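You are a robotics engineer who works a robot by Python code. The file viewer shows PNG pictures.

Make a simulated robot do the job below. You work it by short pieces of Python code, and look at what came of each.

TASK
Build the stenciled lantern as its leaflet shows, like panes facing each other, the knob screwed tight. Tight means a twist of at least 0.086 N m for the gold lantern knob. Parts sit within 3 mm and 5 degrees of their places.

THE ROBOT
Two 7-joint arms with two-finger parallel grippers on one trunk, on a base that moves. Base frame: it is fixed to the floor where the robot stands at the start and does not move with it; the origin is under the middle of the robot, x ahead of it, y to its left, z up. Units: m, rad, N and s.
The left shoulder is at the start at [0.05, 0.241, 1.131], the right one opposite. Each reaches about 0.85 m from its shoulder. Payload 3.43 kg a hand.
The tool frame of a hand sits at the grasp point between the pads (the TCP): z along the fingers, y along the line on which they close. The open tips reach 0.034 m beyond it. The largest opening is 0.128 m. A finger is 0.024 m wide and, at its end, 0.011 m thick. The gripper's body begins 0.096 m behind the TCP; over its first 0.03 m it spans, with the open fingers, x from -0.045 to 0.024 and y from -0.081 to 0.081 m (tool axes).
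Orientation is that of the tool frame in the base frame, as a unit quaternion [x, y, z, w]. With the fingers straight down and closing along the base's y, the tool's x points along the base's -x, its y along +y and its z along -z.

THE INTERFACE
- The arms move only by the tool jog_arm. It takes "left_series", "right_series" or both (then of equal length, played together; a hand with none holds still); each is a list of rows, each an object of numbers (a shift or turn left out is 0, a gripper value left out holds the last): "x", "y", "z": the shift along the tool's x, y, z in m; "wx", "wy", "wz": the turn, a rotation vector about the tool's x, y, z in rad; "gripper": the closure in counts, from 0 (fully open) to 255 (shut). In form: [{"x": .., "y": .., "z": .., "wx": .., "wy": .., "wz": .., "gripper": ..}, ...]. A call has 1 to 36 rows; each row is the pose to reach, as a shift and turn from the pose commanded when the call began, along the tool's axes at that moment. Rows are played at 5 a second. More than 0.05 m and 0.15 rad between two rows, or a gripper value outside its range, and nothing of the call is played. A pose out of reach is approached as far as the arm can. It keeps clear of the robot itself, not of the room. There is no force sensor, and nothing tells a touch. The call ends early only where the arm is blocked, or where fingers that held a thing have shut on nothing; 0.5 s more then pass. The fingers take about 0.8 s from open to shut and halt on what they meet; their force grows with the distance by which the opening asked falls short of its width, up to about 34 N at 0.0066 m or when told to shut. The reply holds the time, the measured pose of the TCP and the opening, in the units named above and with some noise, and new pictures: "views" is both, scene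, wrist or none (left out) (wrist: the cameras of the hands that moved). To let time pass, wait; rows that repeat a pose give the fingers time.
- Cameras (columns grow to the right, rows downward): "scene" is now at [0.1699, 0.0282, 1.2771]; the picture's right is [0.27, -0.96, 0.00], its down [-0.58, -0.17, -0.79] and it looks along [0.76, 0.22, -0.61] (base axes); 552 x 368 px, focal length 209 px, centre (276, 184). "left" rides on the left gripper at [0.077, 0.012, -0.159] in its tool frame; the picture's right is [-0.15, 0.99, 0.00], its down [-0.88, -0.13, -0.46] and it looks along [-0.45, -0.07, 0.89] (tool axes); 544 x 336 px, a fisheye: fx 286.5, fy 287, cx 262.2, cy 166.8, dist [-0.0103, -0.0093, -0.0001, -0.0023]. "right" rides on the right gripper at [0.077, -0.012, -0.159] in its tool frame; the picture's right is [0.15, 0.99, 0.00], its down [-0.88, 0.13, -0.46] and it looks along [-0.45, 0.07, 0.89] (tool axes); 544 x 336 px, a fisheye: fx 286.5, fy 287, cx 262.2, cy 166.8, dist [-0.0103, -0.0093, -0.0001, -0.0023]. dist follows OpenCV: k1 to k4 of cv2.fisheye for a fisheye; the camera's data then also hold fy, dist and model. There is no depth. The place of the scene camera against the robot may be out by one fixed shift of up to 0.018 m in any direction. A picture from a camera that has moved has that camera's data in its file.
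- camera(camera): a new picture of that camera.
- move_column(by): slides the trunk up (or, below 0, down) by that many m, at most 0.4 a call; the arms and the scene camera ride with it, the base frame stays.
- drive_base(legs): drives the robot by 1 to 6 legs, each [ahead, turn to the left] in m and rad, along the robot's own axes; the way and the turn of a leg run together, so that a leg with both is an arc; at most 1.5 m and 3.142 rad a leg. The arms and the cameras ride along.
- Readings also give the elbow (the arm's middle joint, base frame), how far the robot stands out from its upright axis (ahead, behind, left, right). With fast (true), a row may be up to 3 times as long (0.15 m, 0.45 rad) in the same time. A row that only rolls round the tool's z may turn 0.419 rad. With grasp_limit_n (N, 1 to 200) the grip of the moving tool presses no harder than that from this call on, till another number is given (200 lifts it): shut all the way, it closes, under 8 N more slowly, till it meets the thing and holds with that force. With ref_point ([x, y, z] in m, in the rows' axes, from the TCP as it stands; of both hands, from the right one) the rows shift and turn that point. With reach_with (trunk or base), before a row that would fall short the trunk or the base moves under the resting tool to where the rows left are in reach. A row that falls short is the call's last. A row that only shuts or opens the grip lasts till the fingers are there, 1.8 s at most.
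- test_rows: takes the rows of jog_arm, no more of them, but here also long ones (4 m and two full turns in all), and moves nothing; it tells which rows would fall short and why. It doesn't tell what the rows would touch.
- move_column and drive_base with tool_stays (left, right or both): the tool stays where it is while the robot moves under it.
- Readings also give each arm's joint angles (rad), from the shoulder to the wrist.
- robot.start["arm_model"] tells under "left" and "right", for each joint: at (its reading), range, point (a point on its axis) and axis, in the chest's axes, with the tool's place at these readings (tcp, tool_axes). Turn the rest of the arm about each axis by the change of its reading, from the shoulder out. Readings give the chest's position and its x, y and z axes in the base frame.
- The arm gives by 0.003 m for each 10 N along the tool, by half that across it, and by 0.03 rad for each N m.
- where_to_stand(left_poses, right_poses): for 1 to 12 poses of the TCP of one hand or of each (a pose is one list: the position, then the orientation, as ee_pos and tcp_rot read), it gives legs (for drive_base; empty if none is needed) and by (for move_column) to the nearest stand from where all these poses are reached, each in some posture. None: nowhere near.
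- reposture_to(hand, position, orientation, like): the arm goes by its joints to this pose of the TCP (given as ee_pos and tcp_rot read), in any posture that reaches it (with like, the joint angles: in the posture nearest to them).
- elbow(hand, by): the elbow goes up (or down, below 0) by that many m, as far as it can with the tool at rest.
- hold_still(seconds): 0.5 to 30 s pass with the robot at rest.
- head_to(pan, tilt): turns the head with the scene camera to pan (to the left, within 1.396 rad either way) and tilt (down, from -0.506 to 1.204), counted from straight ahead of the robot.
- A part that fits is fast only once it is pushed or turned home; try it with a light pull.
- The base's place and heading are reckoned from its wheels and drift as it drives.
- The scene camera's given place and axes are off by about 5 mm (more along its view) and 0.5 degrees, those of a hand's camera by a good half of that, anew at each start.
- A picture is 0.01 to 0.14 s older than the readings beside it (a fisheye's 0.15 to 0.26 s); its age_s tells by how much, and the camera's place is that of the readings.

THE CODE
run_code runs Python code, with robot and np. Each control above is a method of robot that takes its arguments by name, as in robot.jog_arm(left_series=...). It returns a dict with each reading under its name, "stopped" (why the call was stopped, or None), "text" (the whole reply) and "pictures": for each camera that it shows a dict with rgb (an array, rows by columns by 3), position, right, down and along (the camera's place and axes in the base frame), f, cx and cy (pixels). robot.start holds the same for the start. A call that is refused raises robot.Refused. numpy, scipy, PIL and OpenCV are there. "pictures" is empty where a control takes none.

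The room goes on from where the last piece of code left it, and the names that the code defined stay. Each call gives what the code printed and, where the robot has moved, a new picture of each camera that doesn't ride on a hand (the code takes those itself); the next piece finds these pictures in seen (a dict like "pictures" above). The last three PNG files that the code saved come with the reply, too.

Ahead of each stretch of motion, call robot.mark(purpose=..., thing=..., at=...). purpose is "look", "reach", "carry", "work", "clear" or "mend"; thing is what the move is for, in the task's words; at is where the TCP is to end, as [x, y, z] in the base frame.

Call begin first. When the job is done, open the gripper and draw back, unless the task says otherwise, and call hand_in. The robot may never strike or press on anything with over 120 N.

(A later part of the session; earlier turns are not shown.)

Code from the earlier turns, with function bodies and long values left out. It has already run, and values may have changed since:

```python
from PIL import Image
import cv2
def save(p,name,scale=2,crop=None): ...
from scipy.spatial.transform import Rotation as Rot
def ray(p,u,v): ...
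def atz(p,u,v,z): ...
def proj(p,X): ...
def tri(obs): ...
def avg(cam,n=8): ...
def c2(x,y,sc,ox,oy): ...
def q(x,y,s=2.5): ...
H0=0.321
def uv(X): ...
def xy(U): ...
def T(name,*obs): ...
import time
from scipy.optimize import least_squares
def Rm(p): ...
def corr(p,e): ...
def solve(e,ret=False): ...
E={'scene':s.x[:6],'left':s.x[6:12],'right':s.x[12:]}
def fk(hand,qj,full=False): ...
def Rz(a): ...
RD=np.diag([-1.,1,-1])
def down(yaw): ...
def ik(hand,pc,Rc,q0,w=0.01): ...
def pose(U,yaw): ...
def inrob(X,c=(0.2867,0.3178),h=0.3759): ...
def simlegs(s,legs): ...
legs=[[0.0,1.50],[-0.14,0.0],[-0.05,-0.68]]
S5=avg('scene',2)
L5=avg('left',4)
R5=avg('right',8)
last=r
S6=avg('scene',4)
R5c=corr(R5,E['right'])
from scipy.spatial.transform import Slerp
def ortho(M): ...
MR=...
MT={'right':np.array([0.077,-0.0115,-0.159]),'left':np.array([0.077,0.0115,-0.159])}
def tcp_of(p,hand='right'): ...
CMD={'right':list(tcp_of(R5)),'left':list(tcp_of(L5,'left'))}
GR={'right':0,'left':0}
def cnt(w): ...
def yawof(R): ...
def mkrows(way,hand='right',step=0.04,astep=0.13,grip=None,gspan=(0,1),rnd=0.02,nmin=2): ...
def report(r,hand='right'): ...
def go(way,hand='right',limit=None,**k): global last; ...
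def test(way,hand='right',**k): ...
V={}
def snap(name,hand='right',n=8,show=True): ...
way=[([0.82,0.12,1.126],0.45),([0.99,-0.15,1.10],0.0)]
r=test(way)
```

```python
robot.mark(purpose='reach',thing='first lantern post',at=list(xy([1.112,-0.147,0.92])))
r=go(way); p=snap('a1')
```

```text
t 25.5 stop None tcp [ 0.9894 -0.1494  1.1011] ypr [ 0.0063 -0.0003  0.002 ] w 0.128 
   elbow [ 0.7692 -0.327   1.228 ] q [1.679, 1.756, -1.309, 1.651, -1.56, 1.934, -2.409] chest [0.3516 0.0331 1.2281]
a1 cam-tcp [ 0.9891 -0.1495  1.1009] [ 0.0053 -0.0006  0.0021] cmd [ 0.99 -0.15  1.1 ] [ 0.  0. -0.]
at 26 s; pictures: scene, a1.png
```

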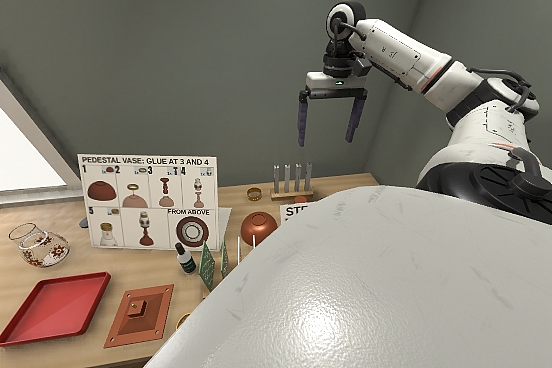

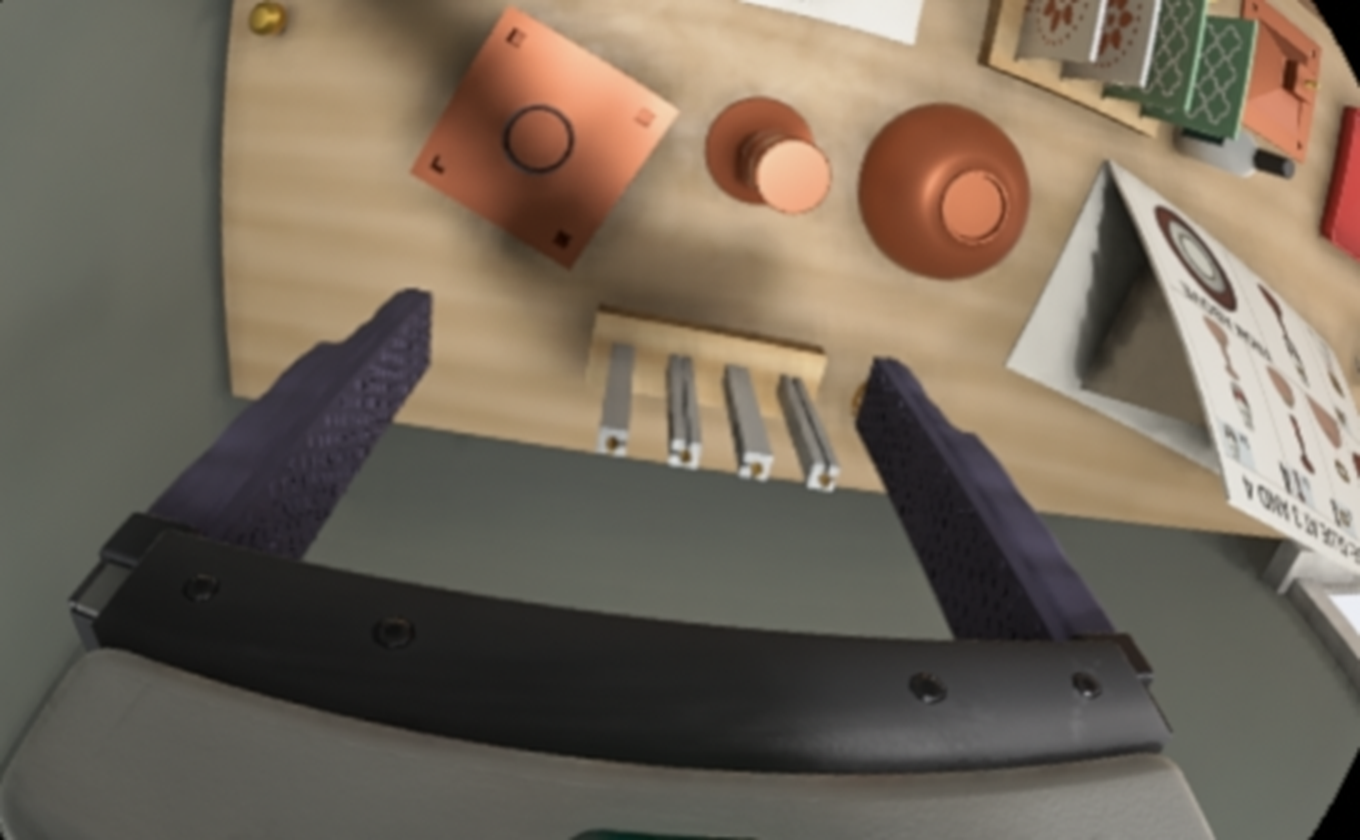

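```python
def avg(cam,n=8):
    ps=[robot.camera(camera=cam)['pictures'][cam] for i in range(n)]
    p=dict(ps[-1]); p['flt']=np.mean([q_['rgb'].astype(np.float32) for q_ in ps],0); p['rgb']=np.clip(p['flt']+0.5,0,255).astype(np.uint8)
    return p
def rl(img,sig=0.9,it=25):
    img=img.astype(np.float32)+1; e=img.copy()
    for i in range(it):
        e*=cv2.GaussianBlur(img/cv2.GaussianBlur(e,(0,0),sig),(0,0),sig)
    return e-1
def zoom(p,name,box,sc=10,sig=0.9,pts=None,lines=None,grid=10):
    im=p.get('flt',p['rgb']); im=rl(im,sig) if sig else im.astype(np.float32)
    x0,y0,x1,y1=[int(round(b)) for b in box]; x0=max(x0,0);y0=max(y0,0)
    c=cv2.resize(im[y0:y1,x0:x1],None,fx=sc,fy=sc,interpolation=cv2.INTER_LANCZOS4); c=np.clip(c,0,255).astype(np.uint8).copy()
    f=lambda a:(int(round((a[0]-x0+0.5)*sc-0.5)),int(round((a[1]-y0+0.5)*sc-0.5)))
    if grid:
        for x in range(-(-x0//grid)*grid,x1,grid):
            a=f((x,y0)); cv2.line(c,(a[0],0),(a[0],8),(255,255,0),1); cv2.putText(c,str(x),(a[0]-12,20),0,0.4,(255,255,0),1)
        for y in range(-(-y0//grid)*grid,y1,grid):
            a=f((x0,y)); cv2.line(c,(0,a[1]),(8,a[1]),(255,255,0),1); cv2.putText(c,str(y),(10,a[1]+4),0,0.4,(255,255,0),1)
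    for L in (lines or []):
        col=(0,255,255)
        if isinstance(L,tuple): L,col=L
        for a,b in zip(L[:-1],L[1:]): cv2.line(c,f(a),f(b),col,1,cv2.LINE_AA)
    for a in (pts if pts is not None else []): cv2.drawMarker(c,f(a),(0,255,0),cv2.MARKER_CROSS,10,1)
    Image.fromarray(c).save(name)
t0=time.time(); p=snap('a1',n=32,show=False); print(time.time()-t0)
zoom(p,'a.png',(230,115,345,205),12)
zoom(p,'b.png',(160,0,280,112),10)
zoom(p,'c.png',(80,0,135,30),14)
```

```text
a1 cam-tcp [ 0.9891 -0.1495  1.1009] [ 0.0053 -0.0006  0.0021] cmd [ 0.99 -0.15  1.1 ] [ 0.  0. -0.]
9.180433750152588
at 26 s; pictures: a.png, b.png, c.png
```

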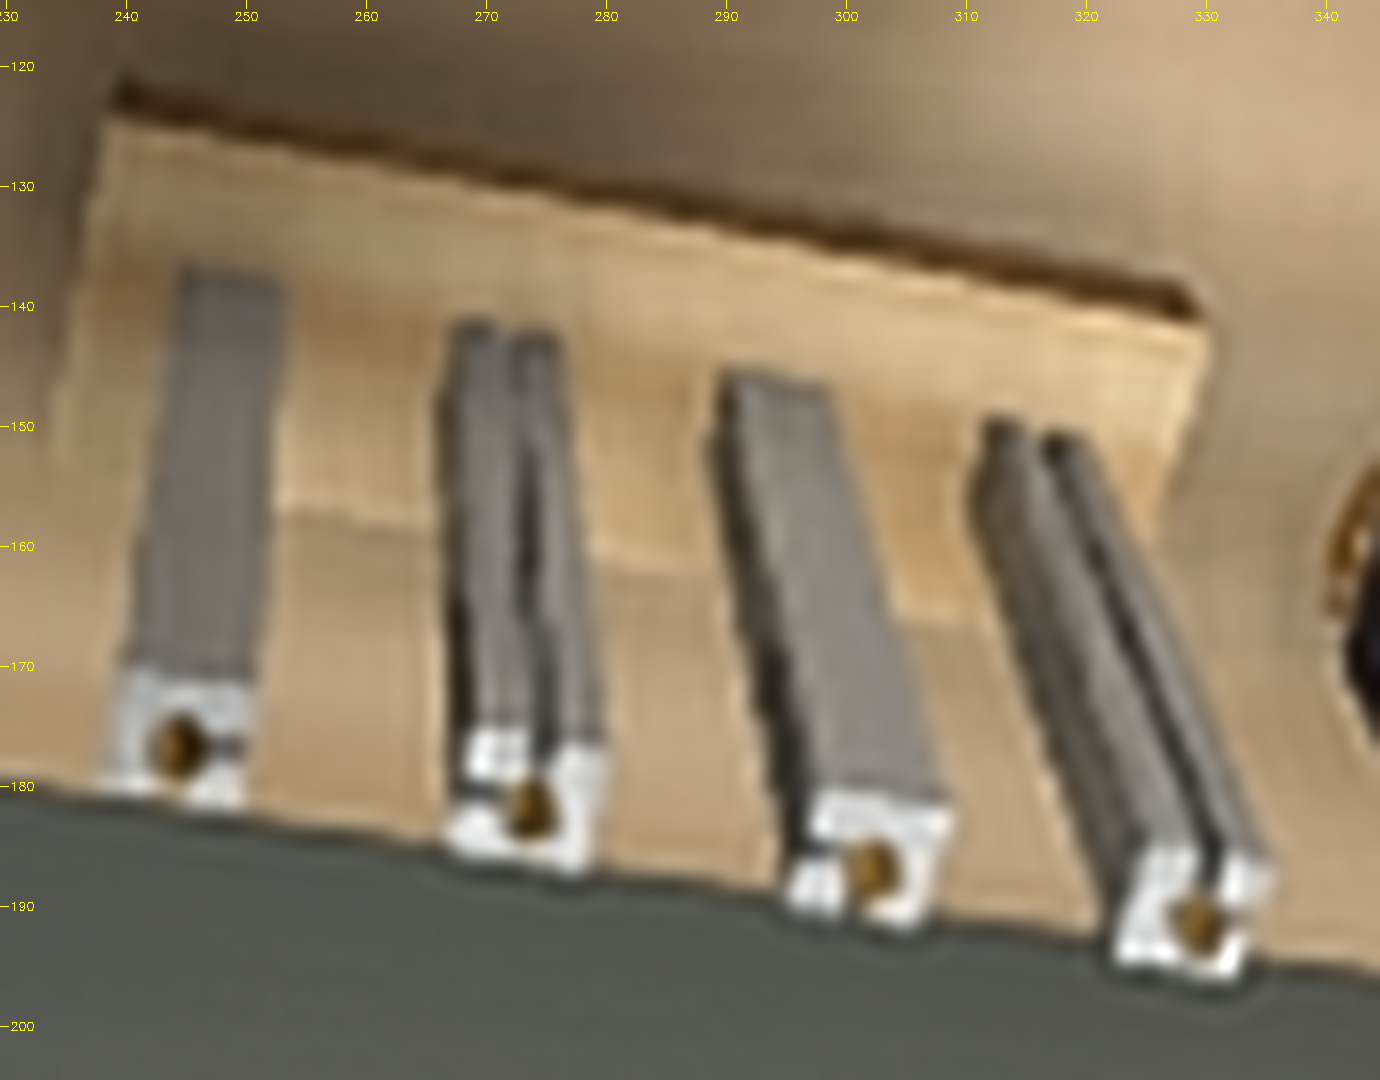

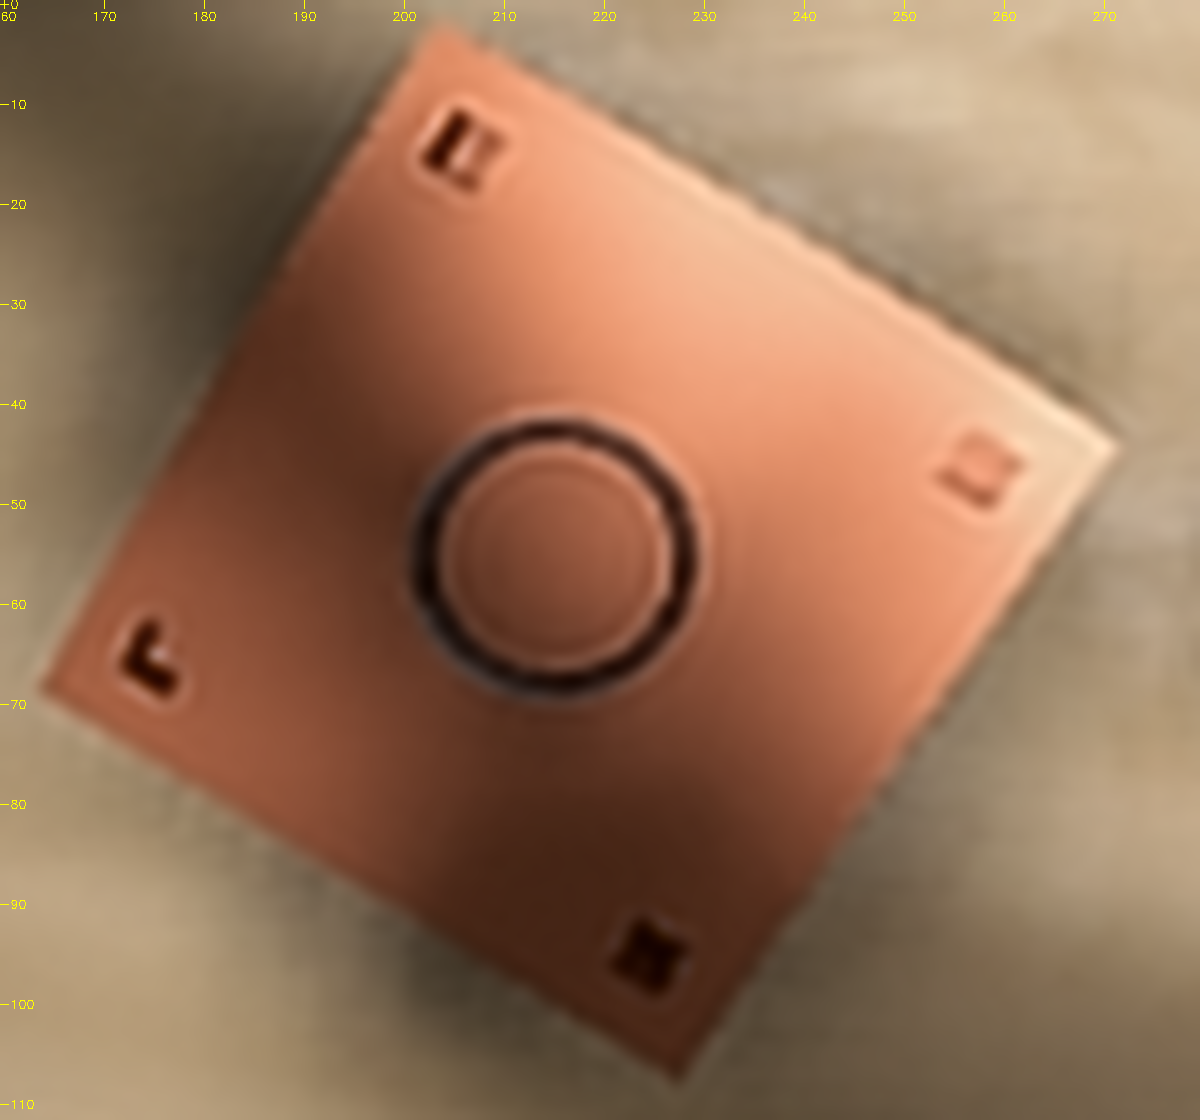

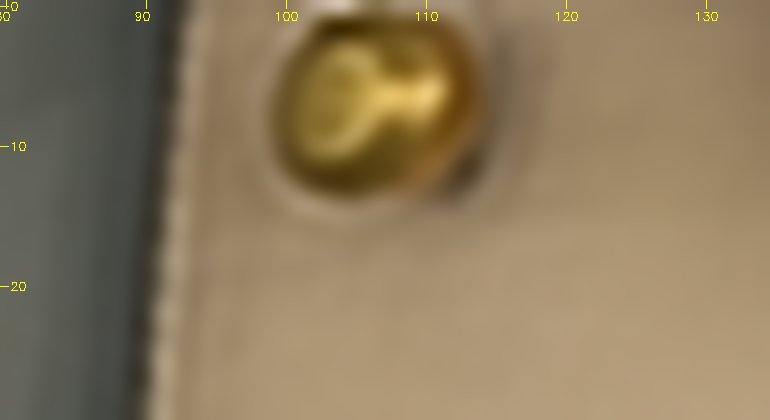

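```python
pc=corr(V['a1'],E['right'])
for x,y in [(244.6,176.8),(273.6,181.9),(302,187),(329.3,191.7)]: print(uv(atz(pc,x,y,0.912)))
for x,y in [(248.7,137.2),(271.7,141.5),(294.4,146)]: print(uv(atz(pc,x,y,0.778)))
for x,y in [(205.9,14.7),(257.7,46.6),(224.5,95.2),(175,65.4)]: print(uv(atz(pc,x,y,0.775)))
print('knob',uv(atz(pc,106.5,7,0.78)))
r=go([([1.07,-0.15,1.02],0.0)],grip=cnt(0.09)); p=snap('a2',n=24)
```

```text
[ 1.1076 -0.1555  0.912 ]
[ 1.1094 -0.1144  0.912 ]
[ 1.1115 -0.0729  0.912 ]
[ 1.1134 -0.031   0.912 ]
[ 1.1014 -0.1564  0.778 ]
[ 1.1032 -0.1142  0.778 ]
[ 1.1053 -0.0716  0.778 ]
[ 0.8964 -0.2574  0.775 ]
[ 0.9402 -0.1648  0.775 ]
[ 1.0314 -0.2087  0.775 ]
[ 0.9885 -0.3012  0.775 ]
knob [ 0.8856 -0.4442  0.78  ]
t 27.1 stop None tcp [ 1.071  -0.1491  1.0194] ypr [-0.0016  0.0013  0.0043] w 0.0898 
   elbow [ 0.807  -0.2859  1.2291] q [1.532, 1.593, -1.443, 1.293, -1.592, 1.656, -2.597] chest [0.3514 0.033  1.2281]
a2 cam-tcp [ 1.0706 -0.1481  1.0195] [-0.0028  0.0029  0.0046] cmd [ 1.07 -0.15  1.02] [ 0.  0. -0.]
at 27 s; pictures: scene, a2.png
```

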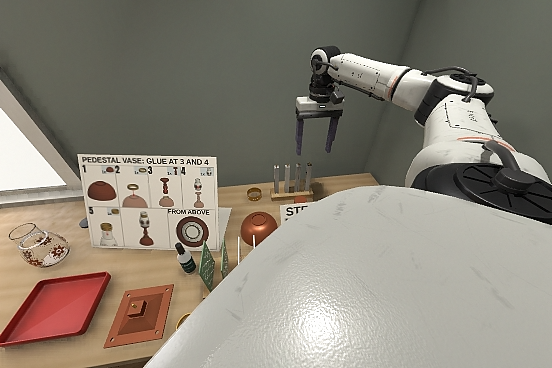

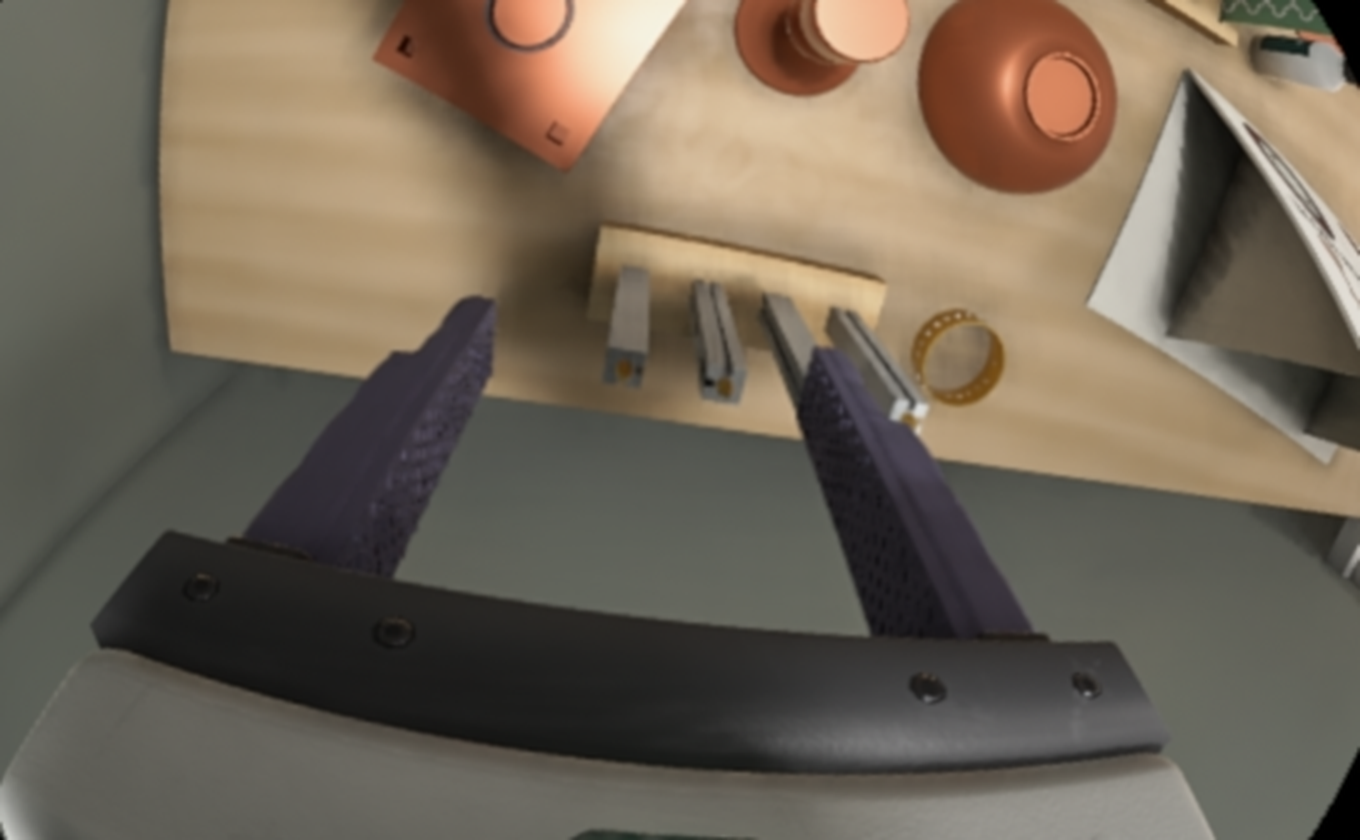

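```python
zoom(V['a2'],'a.png',(228,82,378,182),9)
zoom(V['a2'],'b.png',(140,0,280,80),9)
zoom(V['a2'],'c.png',(90,105,430,270),4,grid=20)
```

```text
at 27 s; pictures: a.png, b.png, c.png
```

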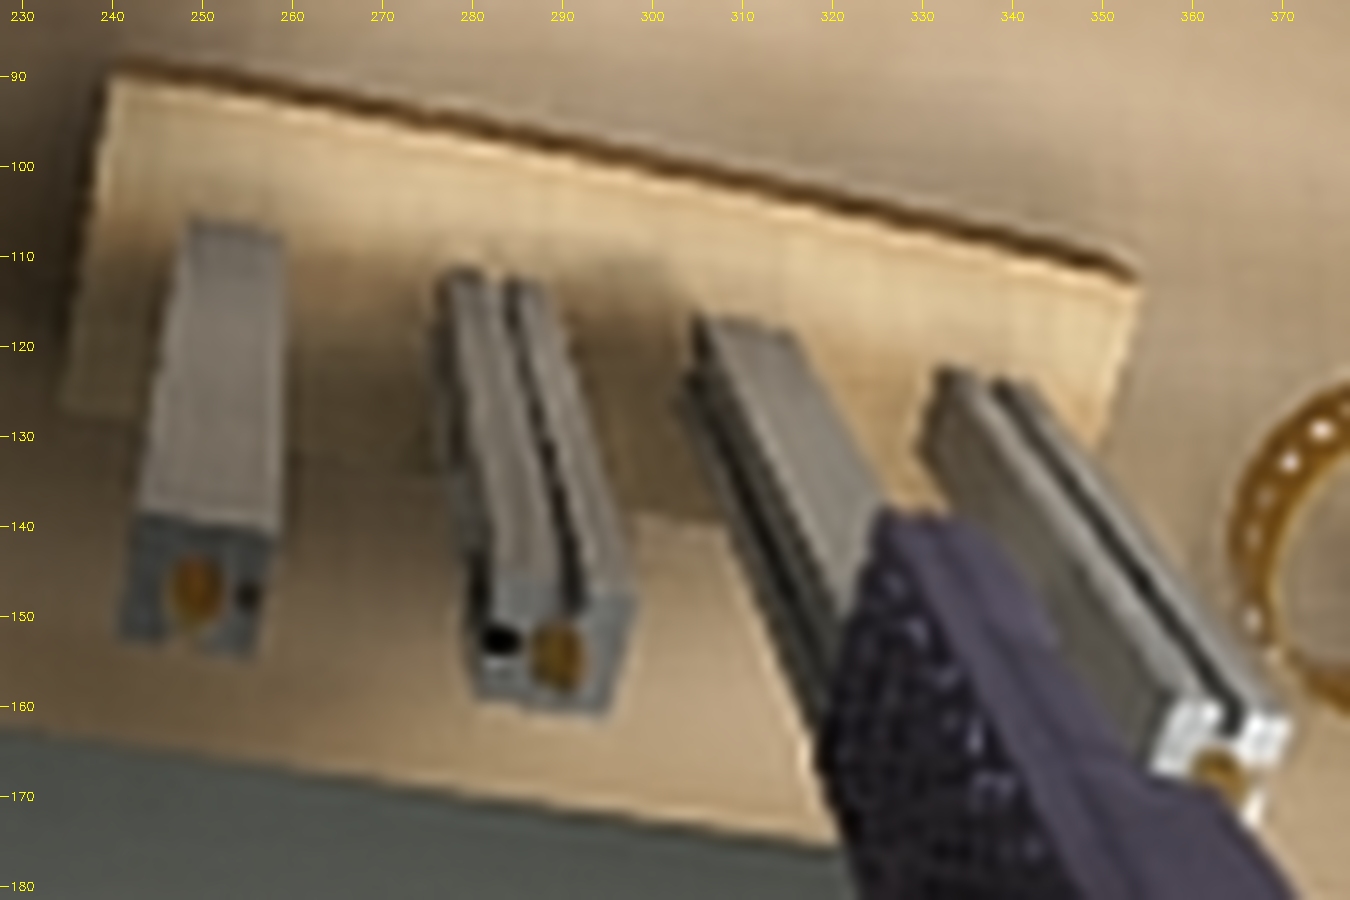

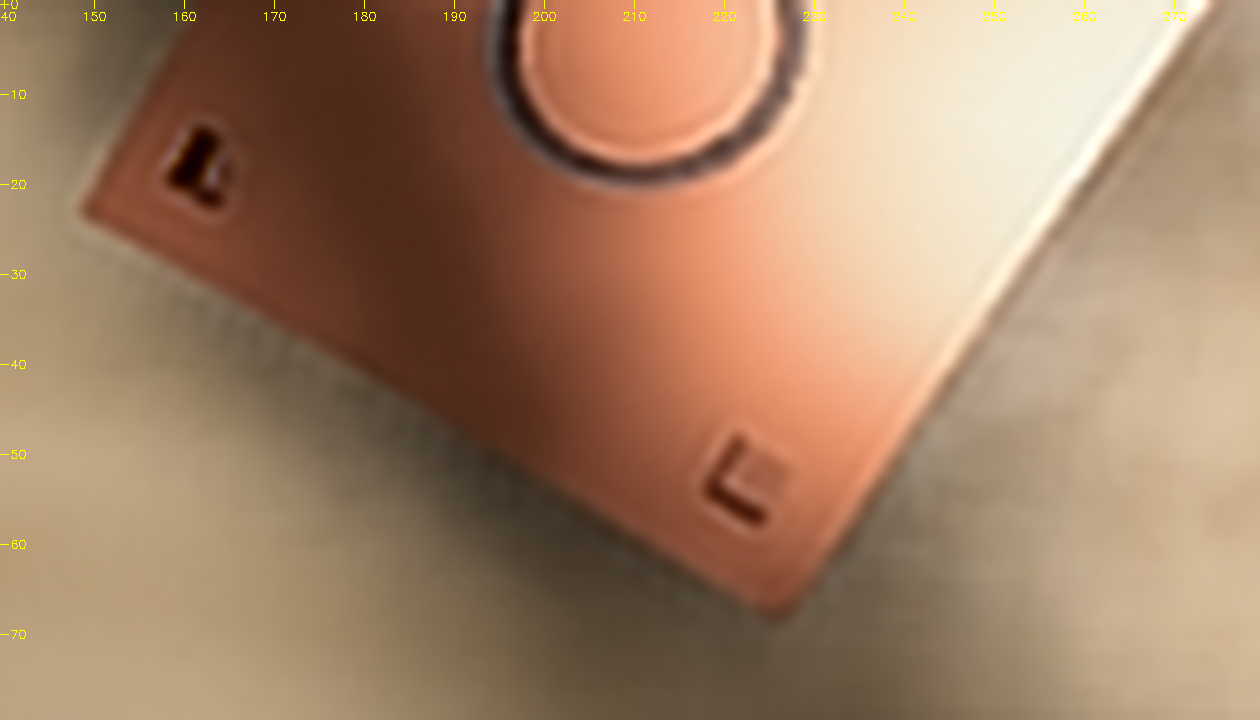

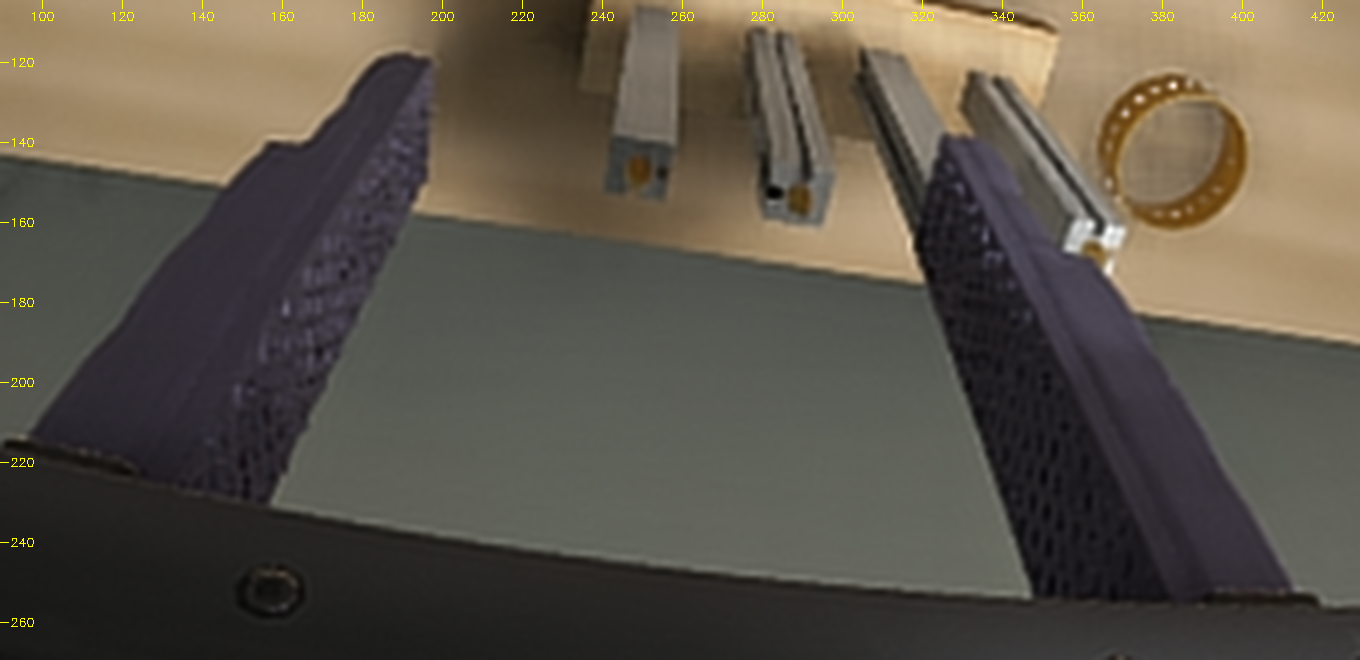

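```python
from scipy.ndimage import map_coordinates
RW=Rz(-H0)
PAR={};PRI={}
def setp(n,val,sig=None,mean=None):
    PAR[n]=np.array(val,float).ravel()
    PRI[n]=(PAR[n].copy() if mean is None else np.array(mean,float), np.ones(len(PAR[n]))*(1.0 if sig is None else np.array(sig)))
def rv(v):
    return cv2.Rodrigues(np.asarray(v,float))[0]
def rz(a): c,s=np.cos(a),np.sin(a); return np.array([[c,-s,0],[s,c,0],[0,0,1.]])
setp('he_right',np.zeros(6),[.003]*3+[.005]*3); setp('he_left',np.zeros(6),[.003]*3+[.005]*3)
def addview(n,hand='right',w=None):
    p=V[n]; p['hand']=hand; t,R=tcp_of(p,hand)
    rd=p.get('read')
    if rd is not None and hand+'_ee_pos' in rd:
        t2=np.array(rd[hand+'_ee_pos']); p['w']=rd[hand+'_grip_width']
        if np.linalg.norm(t2-t)<0.004: t=(t+t2)/2
    if w is not None: p['w']=w
    p['T']=(RW@R,RW@t); p['dec']=rl(p.get('flt',p['rgb']),0.85 if hand=='right' else 0.6,15)
    setp('v_'+n,np.zeros(6),[.0006]*3+[.0015]*3)
def tool(n,P=PAR):
    R,t=V[n]['T']; e=P['v_'+n]; return rv(e[3:])@R,t+e[:3]
def camT(n,P=PAR):
    R,t=tool(n,P); h=V[n]['hand']; e=P['he_'+h]; return R@rv(e[3:])@MR[h], t+R@(MT[h]+e[:3])
def cam(n,P=PAR):
    R,t=camT(n,P); o={k:V[n][k] for k in ('f','fy','cx','cy','dist','model')}; o['position']=t; o['right'],o['down'],o['along']=R.T; return o
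KF=np.array([[286.5,0,262.2],[0,287,166.8],[0,0,1.]]);DF=np.array([-0.0103,-0.0093,-0.0001,-0.0023])
def rays(px):
    u=cv2.fisheye.undistortPoints(np.asarray(px,float).reshape(-1,1,2),KF,DF)[:,0]; d=np.c_[u,np.ones(len(u))]; return d/np.linalg.norm(d,axis=1)[:,None]
# a box function: f(P,view)->(R,origin,lo,hi)
def fingers(sgn):
    def f(P,n):
        R,t=tool(n,P); w=V[n]['w']/2+P['fing'][0]; a=0.012+P['fing'][1]
        return R,t,np.array([-a,w if sgn>0 else -w-0.011,-0.09]),np.array([a,w+0.011 if sgn>0 else -w,0.034+P['fing'][2]])
    return f
setp('fing',[0,0,0],[.0005,.0005,.0005])
def handboxes(n):
    R,t=tool(n); w=V[n]['w']/2; out=[]
    for s in (1,-1):
        for th,z1 in ((0.012,0.035),(0.023,0.008),(0.03,-0.03)):
            ys=sorted([s*w,s*(w+th)]); out.append((R,t,np.array([-.0125,ys[0],-0.1]),np.array([.0125,ys[1],z1])))
    out.append((R,t,np.array([-.045,-.085,-.13]),np.array([.028,.085,-.092])))
    return out
def hit(box,o,X,eps=1e-3):
    R,c,lo,hi=box; o=R.T@(o-c); d=(X-c)@R-o; d[np.abs(d)<1e-12]=1e-12
    t1=(lo-o)/d;t2=(hi-o)/d; tn=np.minimum(t1,t2).max(1); tf=np.maximum(t1,t2).min(1)
    return (tn<tf)&(tn<1-eps)&(tf>0)
EDG=[(ax,i,j) for ax in range(3) for i in (0,1) for j in (0,1)]
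def bedge(box,e):
    R,c,lo,hi=box; ax,i,j=e; o=[k for k in range(3) if k!=ax]; a=lo.copy(); a[o[0]]=(lo,hi)[i][o[0]]; a[o[1]]=(lo,hi)[j][o[1]]; b=a.copy(); b[ax]=hi[ax]
    return R@a+c,R@b+c
def vis(box,e,o):
    R,c,lo,hi=box; l=R.T@(o-c); ax,i,j=e; oo=[k for k in range(3) if k!=ax]
    return sum((l[k]>hi[k]) if s else (l[k]<lo[k]) for k,s in zip(oo,(i,j)))
def findedge(n,px,nrm,rng,thr=6):
    im=V[n]['dec']; s=np.arange(-rng-0.5,rng+0.51,0.125); out=[];ok=[]
    Q=px[:,None,:]+s[None,:,None]*nrm[:,None,:]
    if 'spl' not in V[n]:
        from scipy.ndimage import spline_filter
        V[n]['spl']=[spline_filter(im[...,k].astype(float),3) for k in range(3)]
    val=np.stack([map_coordinates(V[n]['spl'][k],[Q[...,1],Q[...,0]],order=3,prefilter=False,mode='nearest') for k in range(3)],-1)
    g=np.linalg.norm(val[:,8:]-val[:,:-8],axis=-1); sm=s[4:-4]
    for i in range(len(px)):
        gi=g[i]; pk=[k for k in range(1,len(gi)-1) if gi[k]>=gi[k-1] and gi[k]>gi[k+1] and gi[k]>thr]
        if not pk: ok.append(False); out.append(px[i]); continue
        k=max(pk,key=lambda k:gi[k]*np.exp(-0.5*(sm[k]/rng)**2)); ok.append(True); out.append(px[i]+sm[k]*nrm[i])
    return np.array(out),np.array(ok)
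SC={}   # view -> list of (name, boxfun, edges or 'sil'/'all'/None)
PTS=[]  # (view, pointfun, px, sigma)
def collect(views,rng):
    M=[]
    for n in views:
        c=cam(n); o=c['position']; bx=[f(PAR,n) for _,f,_ in SC[n]]; Rc,_=camT(n)
        for bi,(nm,f,es) in enumerate(SC[n]):
            if es is None: continue
            for e in (EDG if isinstance(es,str) else es):
                v=vis(bx[bi],e,o)
                if v==0 or (es=='sil' and v==2): continue
                a,b=bedge(bx[bi],e); L=np.linalg.norm(np.diff(proj(c,[a,b]),axis=0))
                if L<5: continue
                m=min(0.3,2/L); ts=np.linspace(m,1-m,int(np.clip(L/2,3,24))); X=a+ts[:,None]*(b-a)
                px=proj(c,X); tg=proj(c,X+1e-4*(b-a))-px; tg/=np.linalg.norm(tg,axis=1)[:,None]; nr=np.c_[-tg[:,1],tg[:,0]]
                ok=(px[:,0]>3)&(px[:,0]<540)&(px[:,1]>3)&(px[:,1]<332)
                dist=np.linalg.norm(X-o,axis=1)[:,None]
                occ=[b_ for k,b_ in enumerate(bx) if k!=bi and not SC[n][k][0].startswith('fing')]+(handboxes(n) if not nm.startswith('fing') else handboxes(n)[-1:])
                if not ok.any(): continue
                for off in (-2,0,2):
                    Xo=o+(rays(np.clip(px+off*nr,0,[543,335]))@Rc.T)*dist
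                    for b_ in occ: ok&=~hit(b_,o,Xo,0.004)
                if ok.sum()<2: continue
                m_,k_=findedge(n,px[ok],nr[ok],rng)
                if k_.sum()>=2: M.append((n,bi,e,rays(m_[k_]),m_[k_]))
    return M
def fit(views,free,rngs=(3,1.5,1.0),verbose=True):
    global MEAS
    for rng in rngs:
        M=collect(views,rng) if rng else []
        x0=np.concatenate([PAR[k] for k in free]); ix=np.cumsum([0]+[len(PAR[k]) for k in free])
        sg=np.concatenate([PRI[k][1] for k in free]); mu=np.concatenate([PRI[k][0] for k in free])
        pts=[t for t in PTS if t[0] in views]
        def res(x,raw=False):
            P=dict(PAR)
            for i,k in enumerate(free): P[k]=x[ix[i]:ix[i+1]]
            C={n:camT(n,P) for n in views}; B={}; out=[]
            for n,bi,e,d,_ in M:
                if (n,bi) not in B: B[n,bi]=SC[n][bi][1](P,n)
                a,b=bedge(B[n,bi],e); R,t=C[n]; a=a-t;b=b-t
                N=np.array([a[1]*b[2]-a[2]*b[1],a[2]*b[0]-a[0]*b[2],a[0]*b[1]-a[1]*b[0]])@R; N/=np.sqrt(N@N); r=d@N*287
                if raw: out.append(r)
                else:
                    r=r/0.3; out.append(np.sign(r)*np.sqrt(np.log1p(r*r))*min(1,np.sqrt(6/len(r))))
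            for n,f,px,s in pts:
                r=proj(cam(n,P),f(P,n))[0]-px; out.append(r if raw else r/s)
            if raw: return out
            return np.concatenate(out+[(x-mu)/sg])
        s=least_squares(res,x0,x_scale=np.minimum(sg,0.005),max_nfev=25)
        for i,k in enumerate(free): PAR[k]=s.x[ix[i]:ix[i+1]]
    MEAS=M; rr=res(s.x,True)
    if verbose:
        sd=np.sqrt(np.diag(np.linalg.inv(s.jac.T@s.jac)))
        if M: a=np.concatenate(rr[:len(M)]); print('edges',len(M),'pts',len(a),'med|r|',np.median(np.abs(a)).round(3))
        if pts: print('point res',np.round(np.array(rr[len(M):]),1).tolist())
        for i,k in enumerate(free): print(' ',k,PAR[k],'+-',sd[ix[i]:ix[i+1]])
def show(n,name,box,sc=8,meas=True):
    c=cam(n);L=[]
    for nm,f,es in SC[n]:
        b=f(PAR,n)
        for e in EDG:
            if vis(b,e,c['position']):
                a,b_=bedge(b,e); L.append(proj(c,a+np.linspace(0,1,12)[:,None]*(b_-a)))
    pts=[proj(c,f(PAR,n))[0] for m,f,_,_ in PTS if m==n]
    if meas:
        for m in MEAS:
            if m[0]==n: L+=[(np.array([p_-[.12,0],p_+[.12,0]]),(255,0,0)) for p_ in m[4]]
    zoom(V[n],name,box,sc,lines=L,pts=pts,sig=0.85 if V[n]['hand']=='right' else 0.6)
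addview('a1');addview('a2')
setp('base',[0.964,-0.233,-0.44]); setp('bdim',[0.775,0.065,0.05],[.02,.01,.0005])  # top z, half width, half hole pitch
def base(P,n=None):
    b=P[V[n].get('basekey','base')] if n else P['base'];d=P['bdim']; return rz(b[2]),np.array([b[0],b[1],d[0]]),np.array([-d[1],-d[1],-0.016]),np.array([d[1],d[1],0])
SG={'A':(-1,-1),'B':(1,1),'C':(-1,1),'D':(1,-1)}
def hole(k):
    def f(P,n=None): R,c,_,_=base(P,n); return c+R@np.array([*SG[k],0])*P['bdim'][2]
    return f
setp('rack',[1.109,-0.156,-0.045,0.042,0.778]); setp('pdim',[0.008,0.128])
for k in 'ABCD': setp('r'+k,np.zeros(5),[.0003,.0003,.004,.004,.02])
def rpost(k):
    def f(P,n=None):
        r=P['rack'];e=P['r'+k];a,h=P['pdim']; R=rz(r[2]); c=np.array([r[0]+e[0],r[1]+e[1],r[4]])+R[:,1]*r[3]*'ABCD'.index(k)
        return rv(e[2:])@R,c,np.array([-a,-a,0]),np.array([a,a,h])
    return f
TOP=[(0,0,1),(0,1,1),(1,0,1),(1,1,1)]
FL=('fingL',fingers(-1),[(2,0,1),(0,1,1),(1,1,1)]);FR=('fingR',fingers(1),[(2,0,0),(0,0,1),(1,1,1)])
for n in ('a1','a2'): SC[n]=[('base',base,TOP)]+[(k,rpost(k),'all') for k in 'ABCD']+[FL,FR]
def corner(f,i,j,k): 
    def g(P,n): R,c,lo,hi=f(P,n); return c+R@(lo+(hi-lo)*np.array([i,j,k]))
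    return g
PTS=[('a1',hole(k),np.array(x),0.4) for k,x in zip('ACBD',[(205.9,14.7),(257.7,46.6),(224.5,95.2),(175.2,65.3)])]+[('a2',hole('B'),np.array((222.8,53)),0.4),('a2',hole('D'),np.array((162.6,18.2)),0.4)]
INIT=[('a1',corner(rpost('A'),0,0,0),(244.3,136.5)),('a1',corner(rpost('A'),0,0,1),(239.8,170.5)),('a1',corner(rpost('D'),0,0,1),(324.7,184.6)),('a1',corner(rpost('D'),0,0,0),(311.7,149)),
('a2',corner(rpost('A'),0,0,0),(248.3,106)),('a2',corner(rpost('A'),0,0,1),(242.7,138.3)),('a2',corner(rpost('D'),0,0,1),(358,159)),('a2',corner(rpost('D'),0,0,0),(331.7,122.3)),
('a1',corner(base,1,1,1),(227.5,108)),('a1',corner(base,1,0,1),(163.5,68.5)),('a2',corner(base,1,1,1),(226.3,68.8)),('a2',corner(base,1,0,1),(148.3,23))]
keep=list(PTS); PTS=keep+[(a,b,np.array(c),0.5) for a,b,c in INIT]
free=['he_right','v_a1','v_a2','base','bdim','rack','pdim','rA','rB','rC','rD','fing']
fit(['a1','a2'],free,(0,))
PTS=keep; t0=time.time(); fit(['a1','a2'],free,(4,2,1.2)); print(time.time()-t0)
show('a2','a.png',(140,0,400,260),5); show('a1','b.png',(140,0,400,260),5)
```

```text
point res [[0.3, -0.1], [-0.2, -0.1], [-0.1, 0.2], [0.0, -0.0], [0.0, 0.0], [0.1, 0.0], [0.2, 0.3], [-0.2, -0.2], [0.4, 0.1], [-0.0, 0.2], [-0.2, -0.2], [0.2, 0.1], [-0.3, 0.1], [0.0, -0.3], [-0.2, -0.2], [-0.2, 0.1], [0.1, -0.1], [-0.1, 0.1]]
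  he_right [-0.     -0.      0.0002 -0.     -0.0014 -0.0007] +- [0.003  0.003  0.003  0.0036 0.004  0.0047]
  v_a1 [ 0.0001  0.0001  0.0002  0.0002 -0.0006 -0.    ] +- [0.0005 0.0005 0.0006 0.0014 0.0014 0.0014]
  v_a2 [-0.0001 -0.0001 -0.0002 -0.0002  0.0005  0.0001] +- [0.0005 0.0005 0.0006 0.0014 0.0014 0.0014]
  base [ 0.9635 -0.2307 -0.4481] +- [0.0035 0.0034 0.0057]
  bdim [0.7854 0.0658 0.05  ] +- [0.0046 0.0006 0.0004]
  rack [ 1.1177 -0.1479 -0.0416  0.0415  0.7843] +- [0.5958 0.5483 0.0092 0.0007 0.0075]
  pdim [0.0165 0.1265] +- [0.5726 0.0028]
  rA [0.     0.     0.0001 0.0003 0.    ] +- [0.0003 0.0003 0.0035 0.0036 0.02  ]
  rB [-0.  0.  0.  0. -0.] +- [0.0003 0.0003 0.004  0.004  0.02  ]
  rC [-0.  0.  0.  0. -0.] +- [0.0003 0.0003 0.004  0.004  0.02  ]
  rD [-0.      0.      0.0002 -0.001  -0.    ] +- [0.0003 0.0003 0.0037 0.0036 0.02  ]
  fing [0. 0. 0.] +- [0.0005 0.0005 0.0005]
edges 64 pts 735 med|r| 0.172
point res [[0.2, -0.2], [-0.1, -0.3], [0.0, 0.2], [0.1, -0.0], [0.1, -0.0], [0.0, 0.0]]
  he_right [ 0.0011  0.0015  0.0033  0.0022 -0.0022 -0.0077] +- [0.0005 0.0003 0.0009 0.0013 0.0024 0.0011]
  v_a1 [ 0.0001 -0.0002  0.0002  0.0003 -0.001  -0.0002] +- [0.0005 0.0005 0.0005 0.0012 0.0013 0.0012]
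  v_a2 [-0.0001  0.0002 -0.0002 -0.0007  0.0008  0.0001] +- [0.0005 0.0005 0.0005 0.0012 0.0013 0.0013]
  base [ 0.9631 -0.2301 -0.4395] +- [0.0009 0.0008 0.0025]
  bdim [0.7831 0.066  0.0499] +- [0.0031 0.0005 0.0003]
  rack [ 1.1169 -0.1443 -0.0374  0.0413  0.784 ] +- [0.0016 0.0007 0.004  0.0004 0.0039]
  pdim [0.018  0.1263] +- [0.0002 0.0014]
  rA [-0.0001  0.      0.0001  0.0015  0.011 ] +- [0.0003 0.0003 0.0021 0.0024 0.0086]
  rB [-0.      0.0001 -0.0008  0.0002  0.0198] +- [0.0002 0.0002 0.0022 0.0024 0.0083]
  rC [ 0.0001 -0.0001 -0.0001 -0.0005  0.0081] +- [0.0002 0.0002 0.0025 0.0025 0.0084]
  rD [ 0.      0.0001  0.0012 -0.0013  0.0057] +- [0.0003 0.0003 0.003  0.0024 0.0082]
  fing [ 0.0008 -0.0003 -0.0001] +- [0.0002 0.0001 0.0005]
7.177565097808838
at 27 s; pictures: a.png, b.png
```

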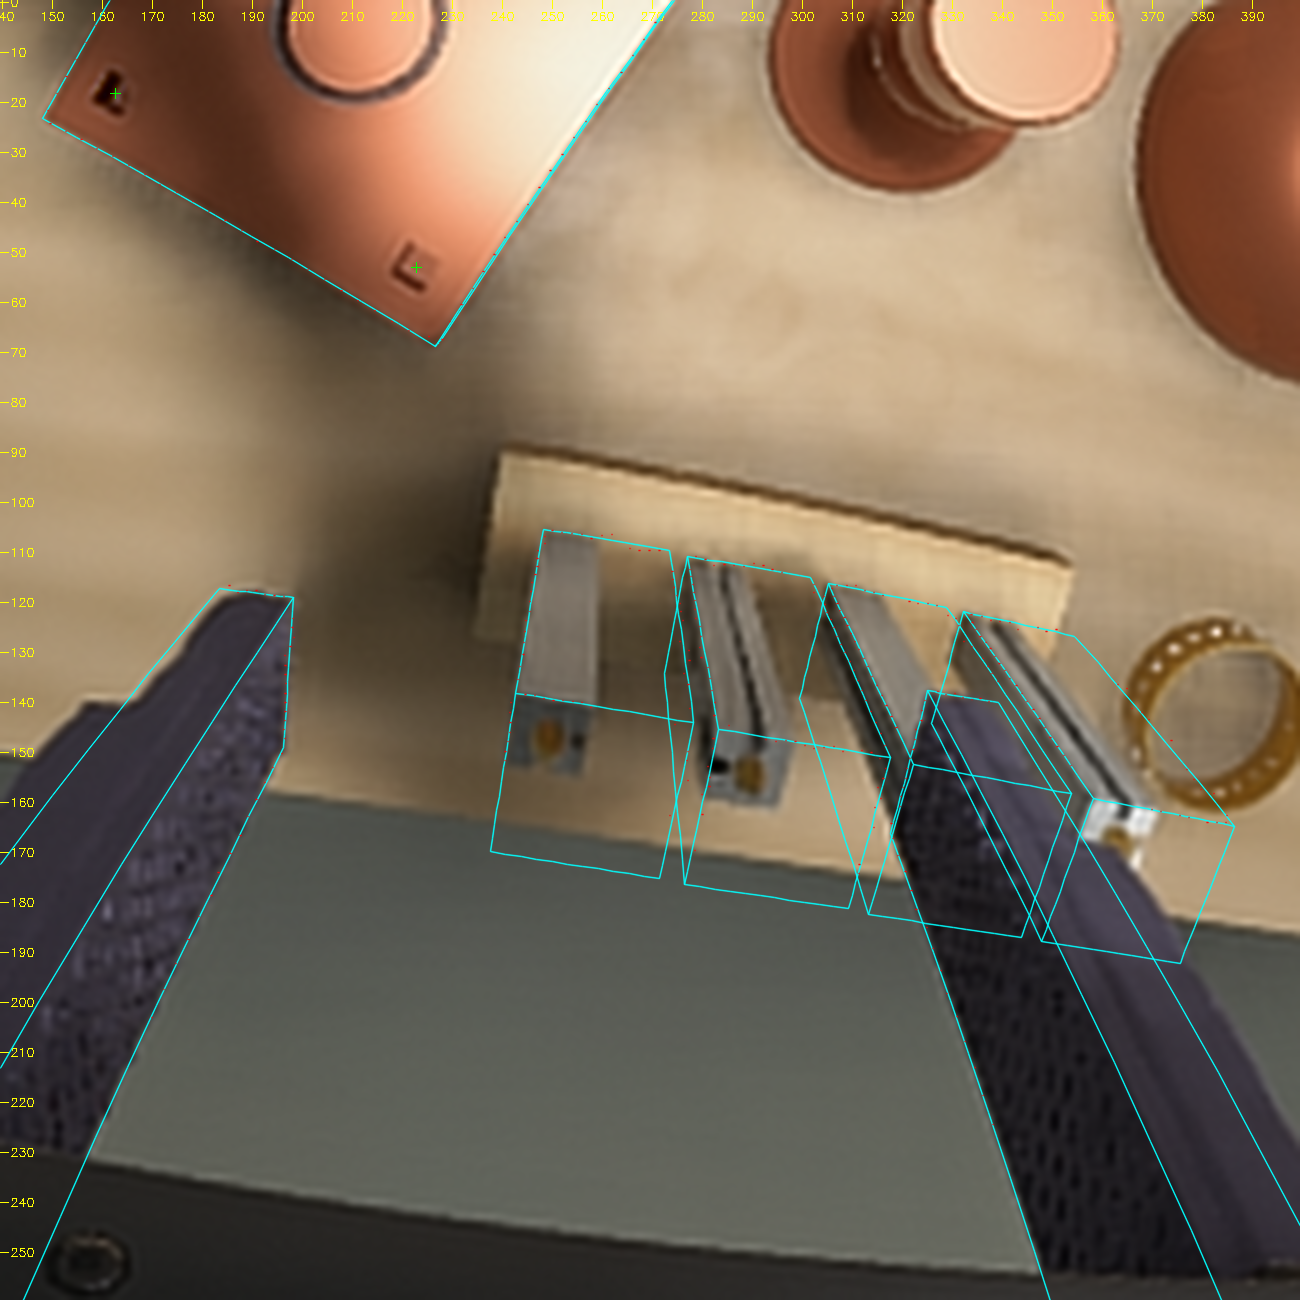

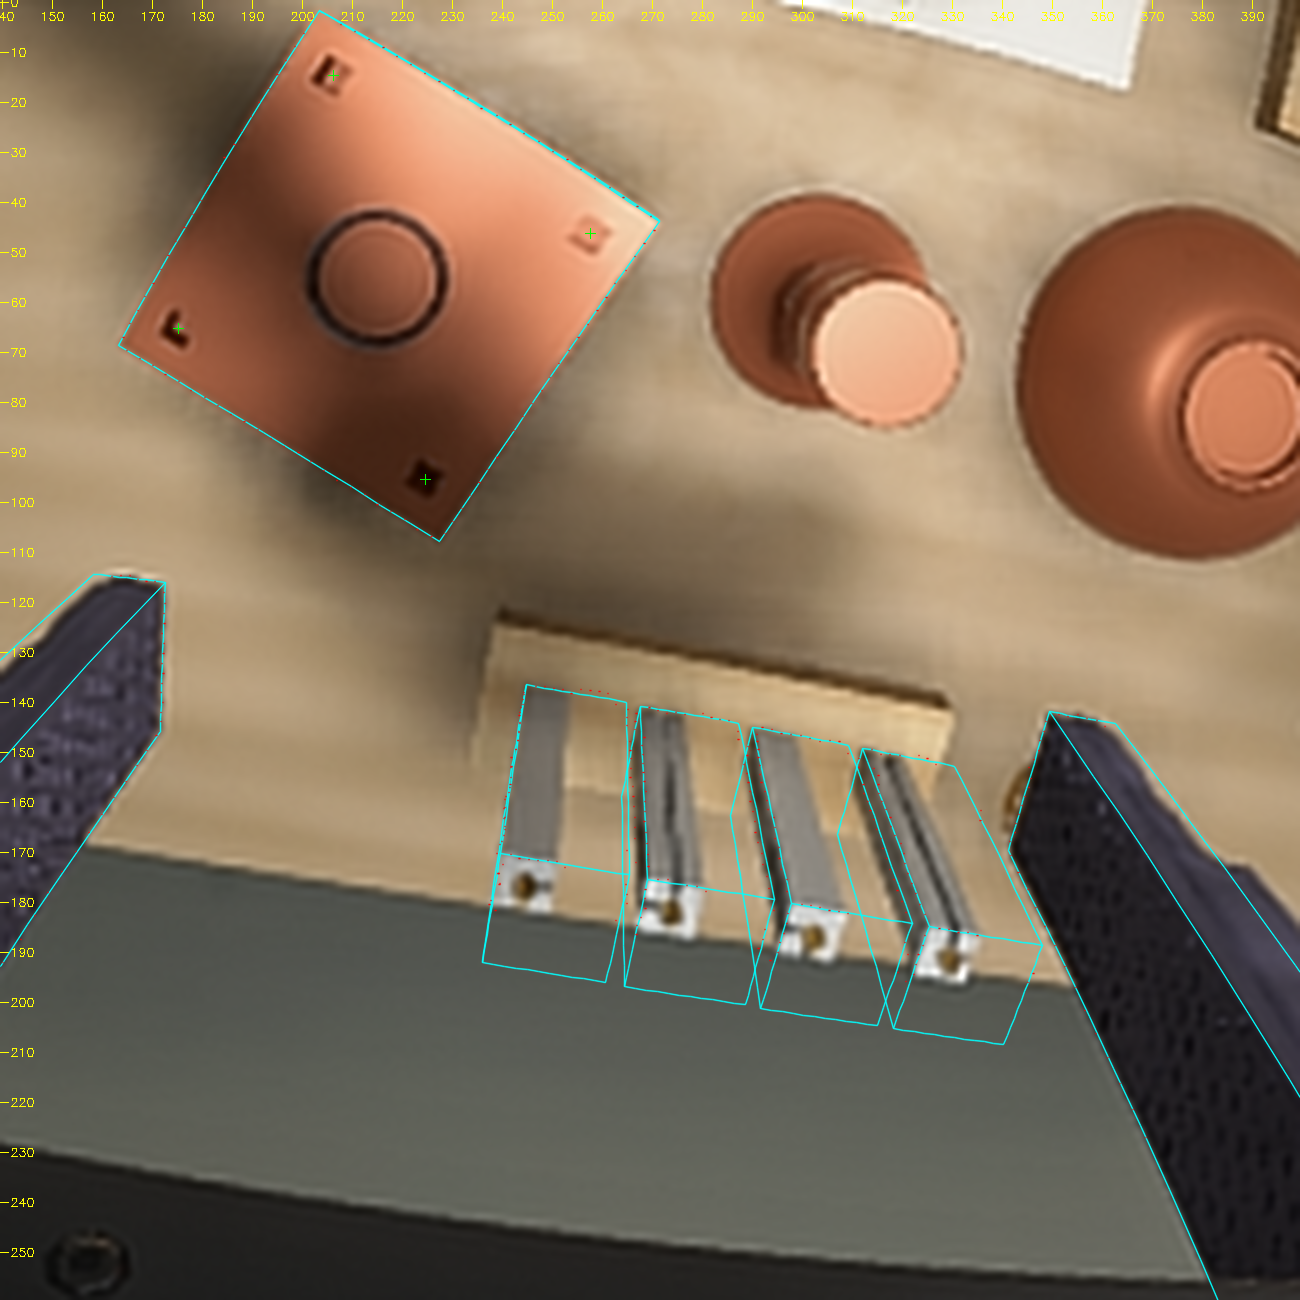

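```python
setp('pdim',[0.008,0.126],[0.001,0.02]); setp('rack',[1.1066,-0.154,-0.04,0.0414,0.784])
for k in 'ABCD': PAR['r'+k]=np.zeros(5)
fit(['a1','a2'],free,(3,1.5,1.0))
show('a2','a.png',(228,82,378,182),9)
V['r5']=R5; R5['read']=None; addview('r5',w=0.128)
zoom(R5,'b.png',(0,0,200,160),7)
zoom(V['a1'],'c.png',(280,0,544,160),5)
```

```text
edges 83 pts 876 med|r| 0.132
point res [[0.2, -0.2], [-0.1, -0.3], [-0.1, 0.2], [0.0, -0.1], [0.0, -0.1], [0.1, -0.0]]
  he_right [ 0.0007  0.0015  0.0032  0.0023 -0.0004 -0.0075] +- [0.0005 0.0003 0.0009 0.0013 0.0024 0.0011]
  v_a1 [ 0.0001 -0.0002 -0.      0.0004 -0.0007 -0.0001] +- [0.0005 0.0005 0.0005 0.0011 0.0013 0.0012]
  v_a2 [-0.0001  0.0002 -0.     -0.0006  0.0008 -0.    ] +- [0.0005 0.0005 0.0005 0.0011 0.0013 0.0012]
  base [ 0.9626 -0.2303 -0.4402] +- [0.0009 0.0008 0.0025]
  bdim [0.7815 0.0662 0.0501] +- [0.0031 0.0005 0.0003]
  rack [ 1.1075 -0.1543 -0.0388  0.0418  0.7795] +- [0.0015 0.0007 0.0039 0.0004 0.0037]
  pdim [0.0081 0.1281] +- [0.0001 0.0013]
  rA [-0.0001  0.     -0.0008  0.0018  0.0113] +- [0.0003 0.0003 0.0018 0.0024 0.0092]
  rB [ 0.0001 -0.0001 -0.0007 -0.0011  0.0001] +- [0.0002 0.0002 0.0018 0.0023 0.0098]
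  rC [-0.      0.      0.0001 -0.0004  0.0117] +- [0.0002 0.0002 0.0022 0.0024 0.011 ]
  rD [ 0.      0.      0.0012 -0.0024 -0.0053] +- [0.0003 0.0003 0.0025 0.0025 0.0118]
  fing [ 0.0008 -0.0003 -0.0001] +- [0.0002 0.0001 0.0005]
at 27 s; pictures: a.png, b.png, c.png
```

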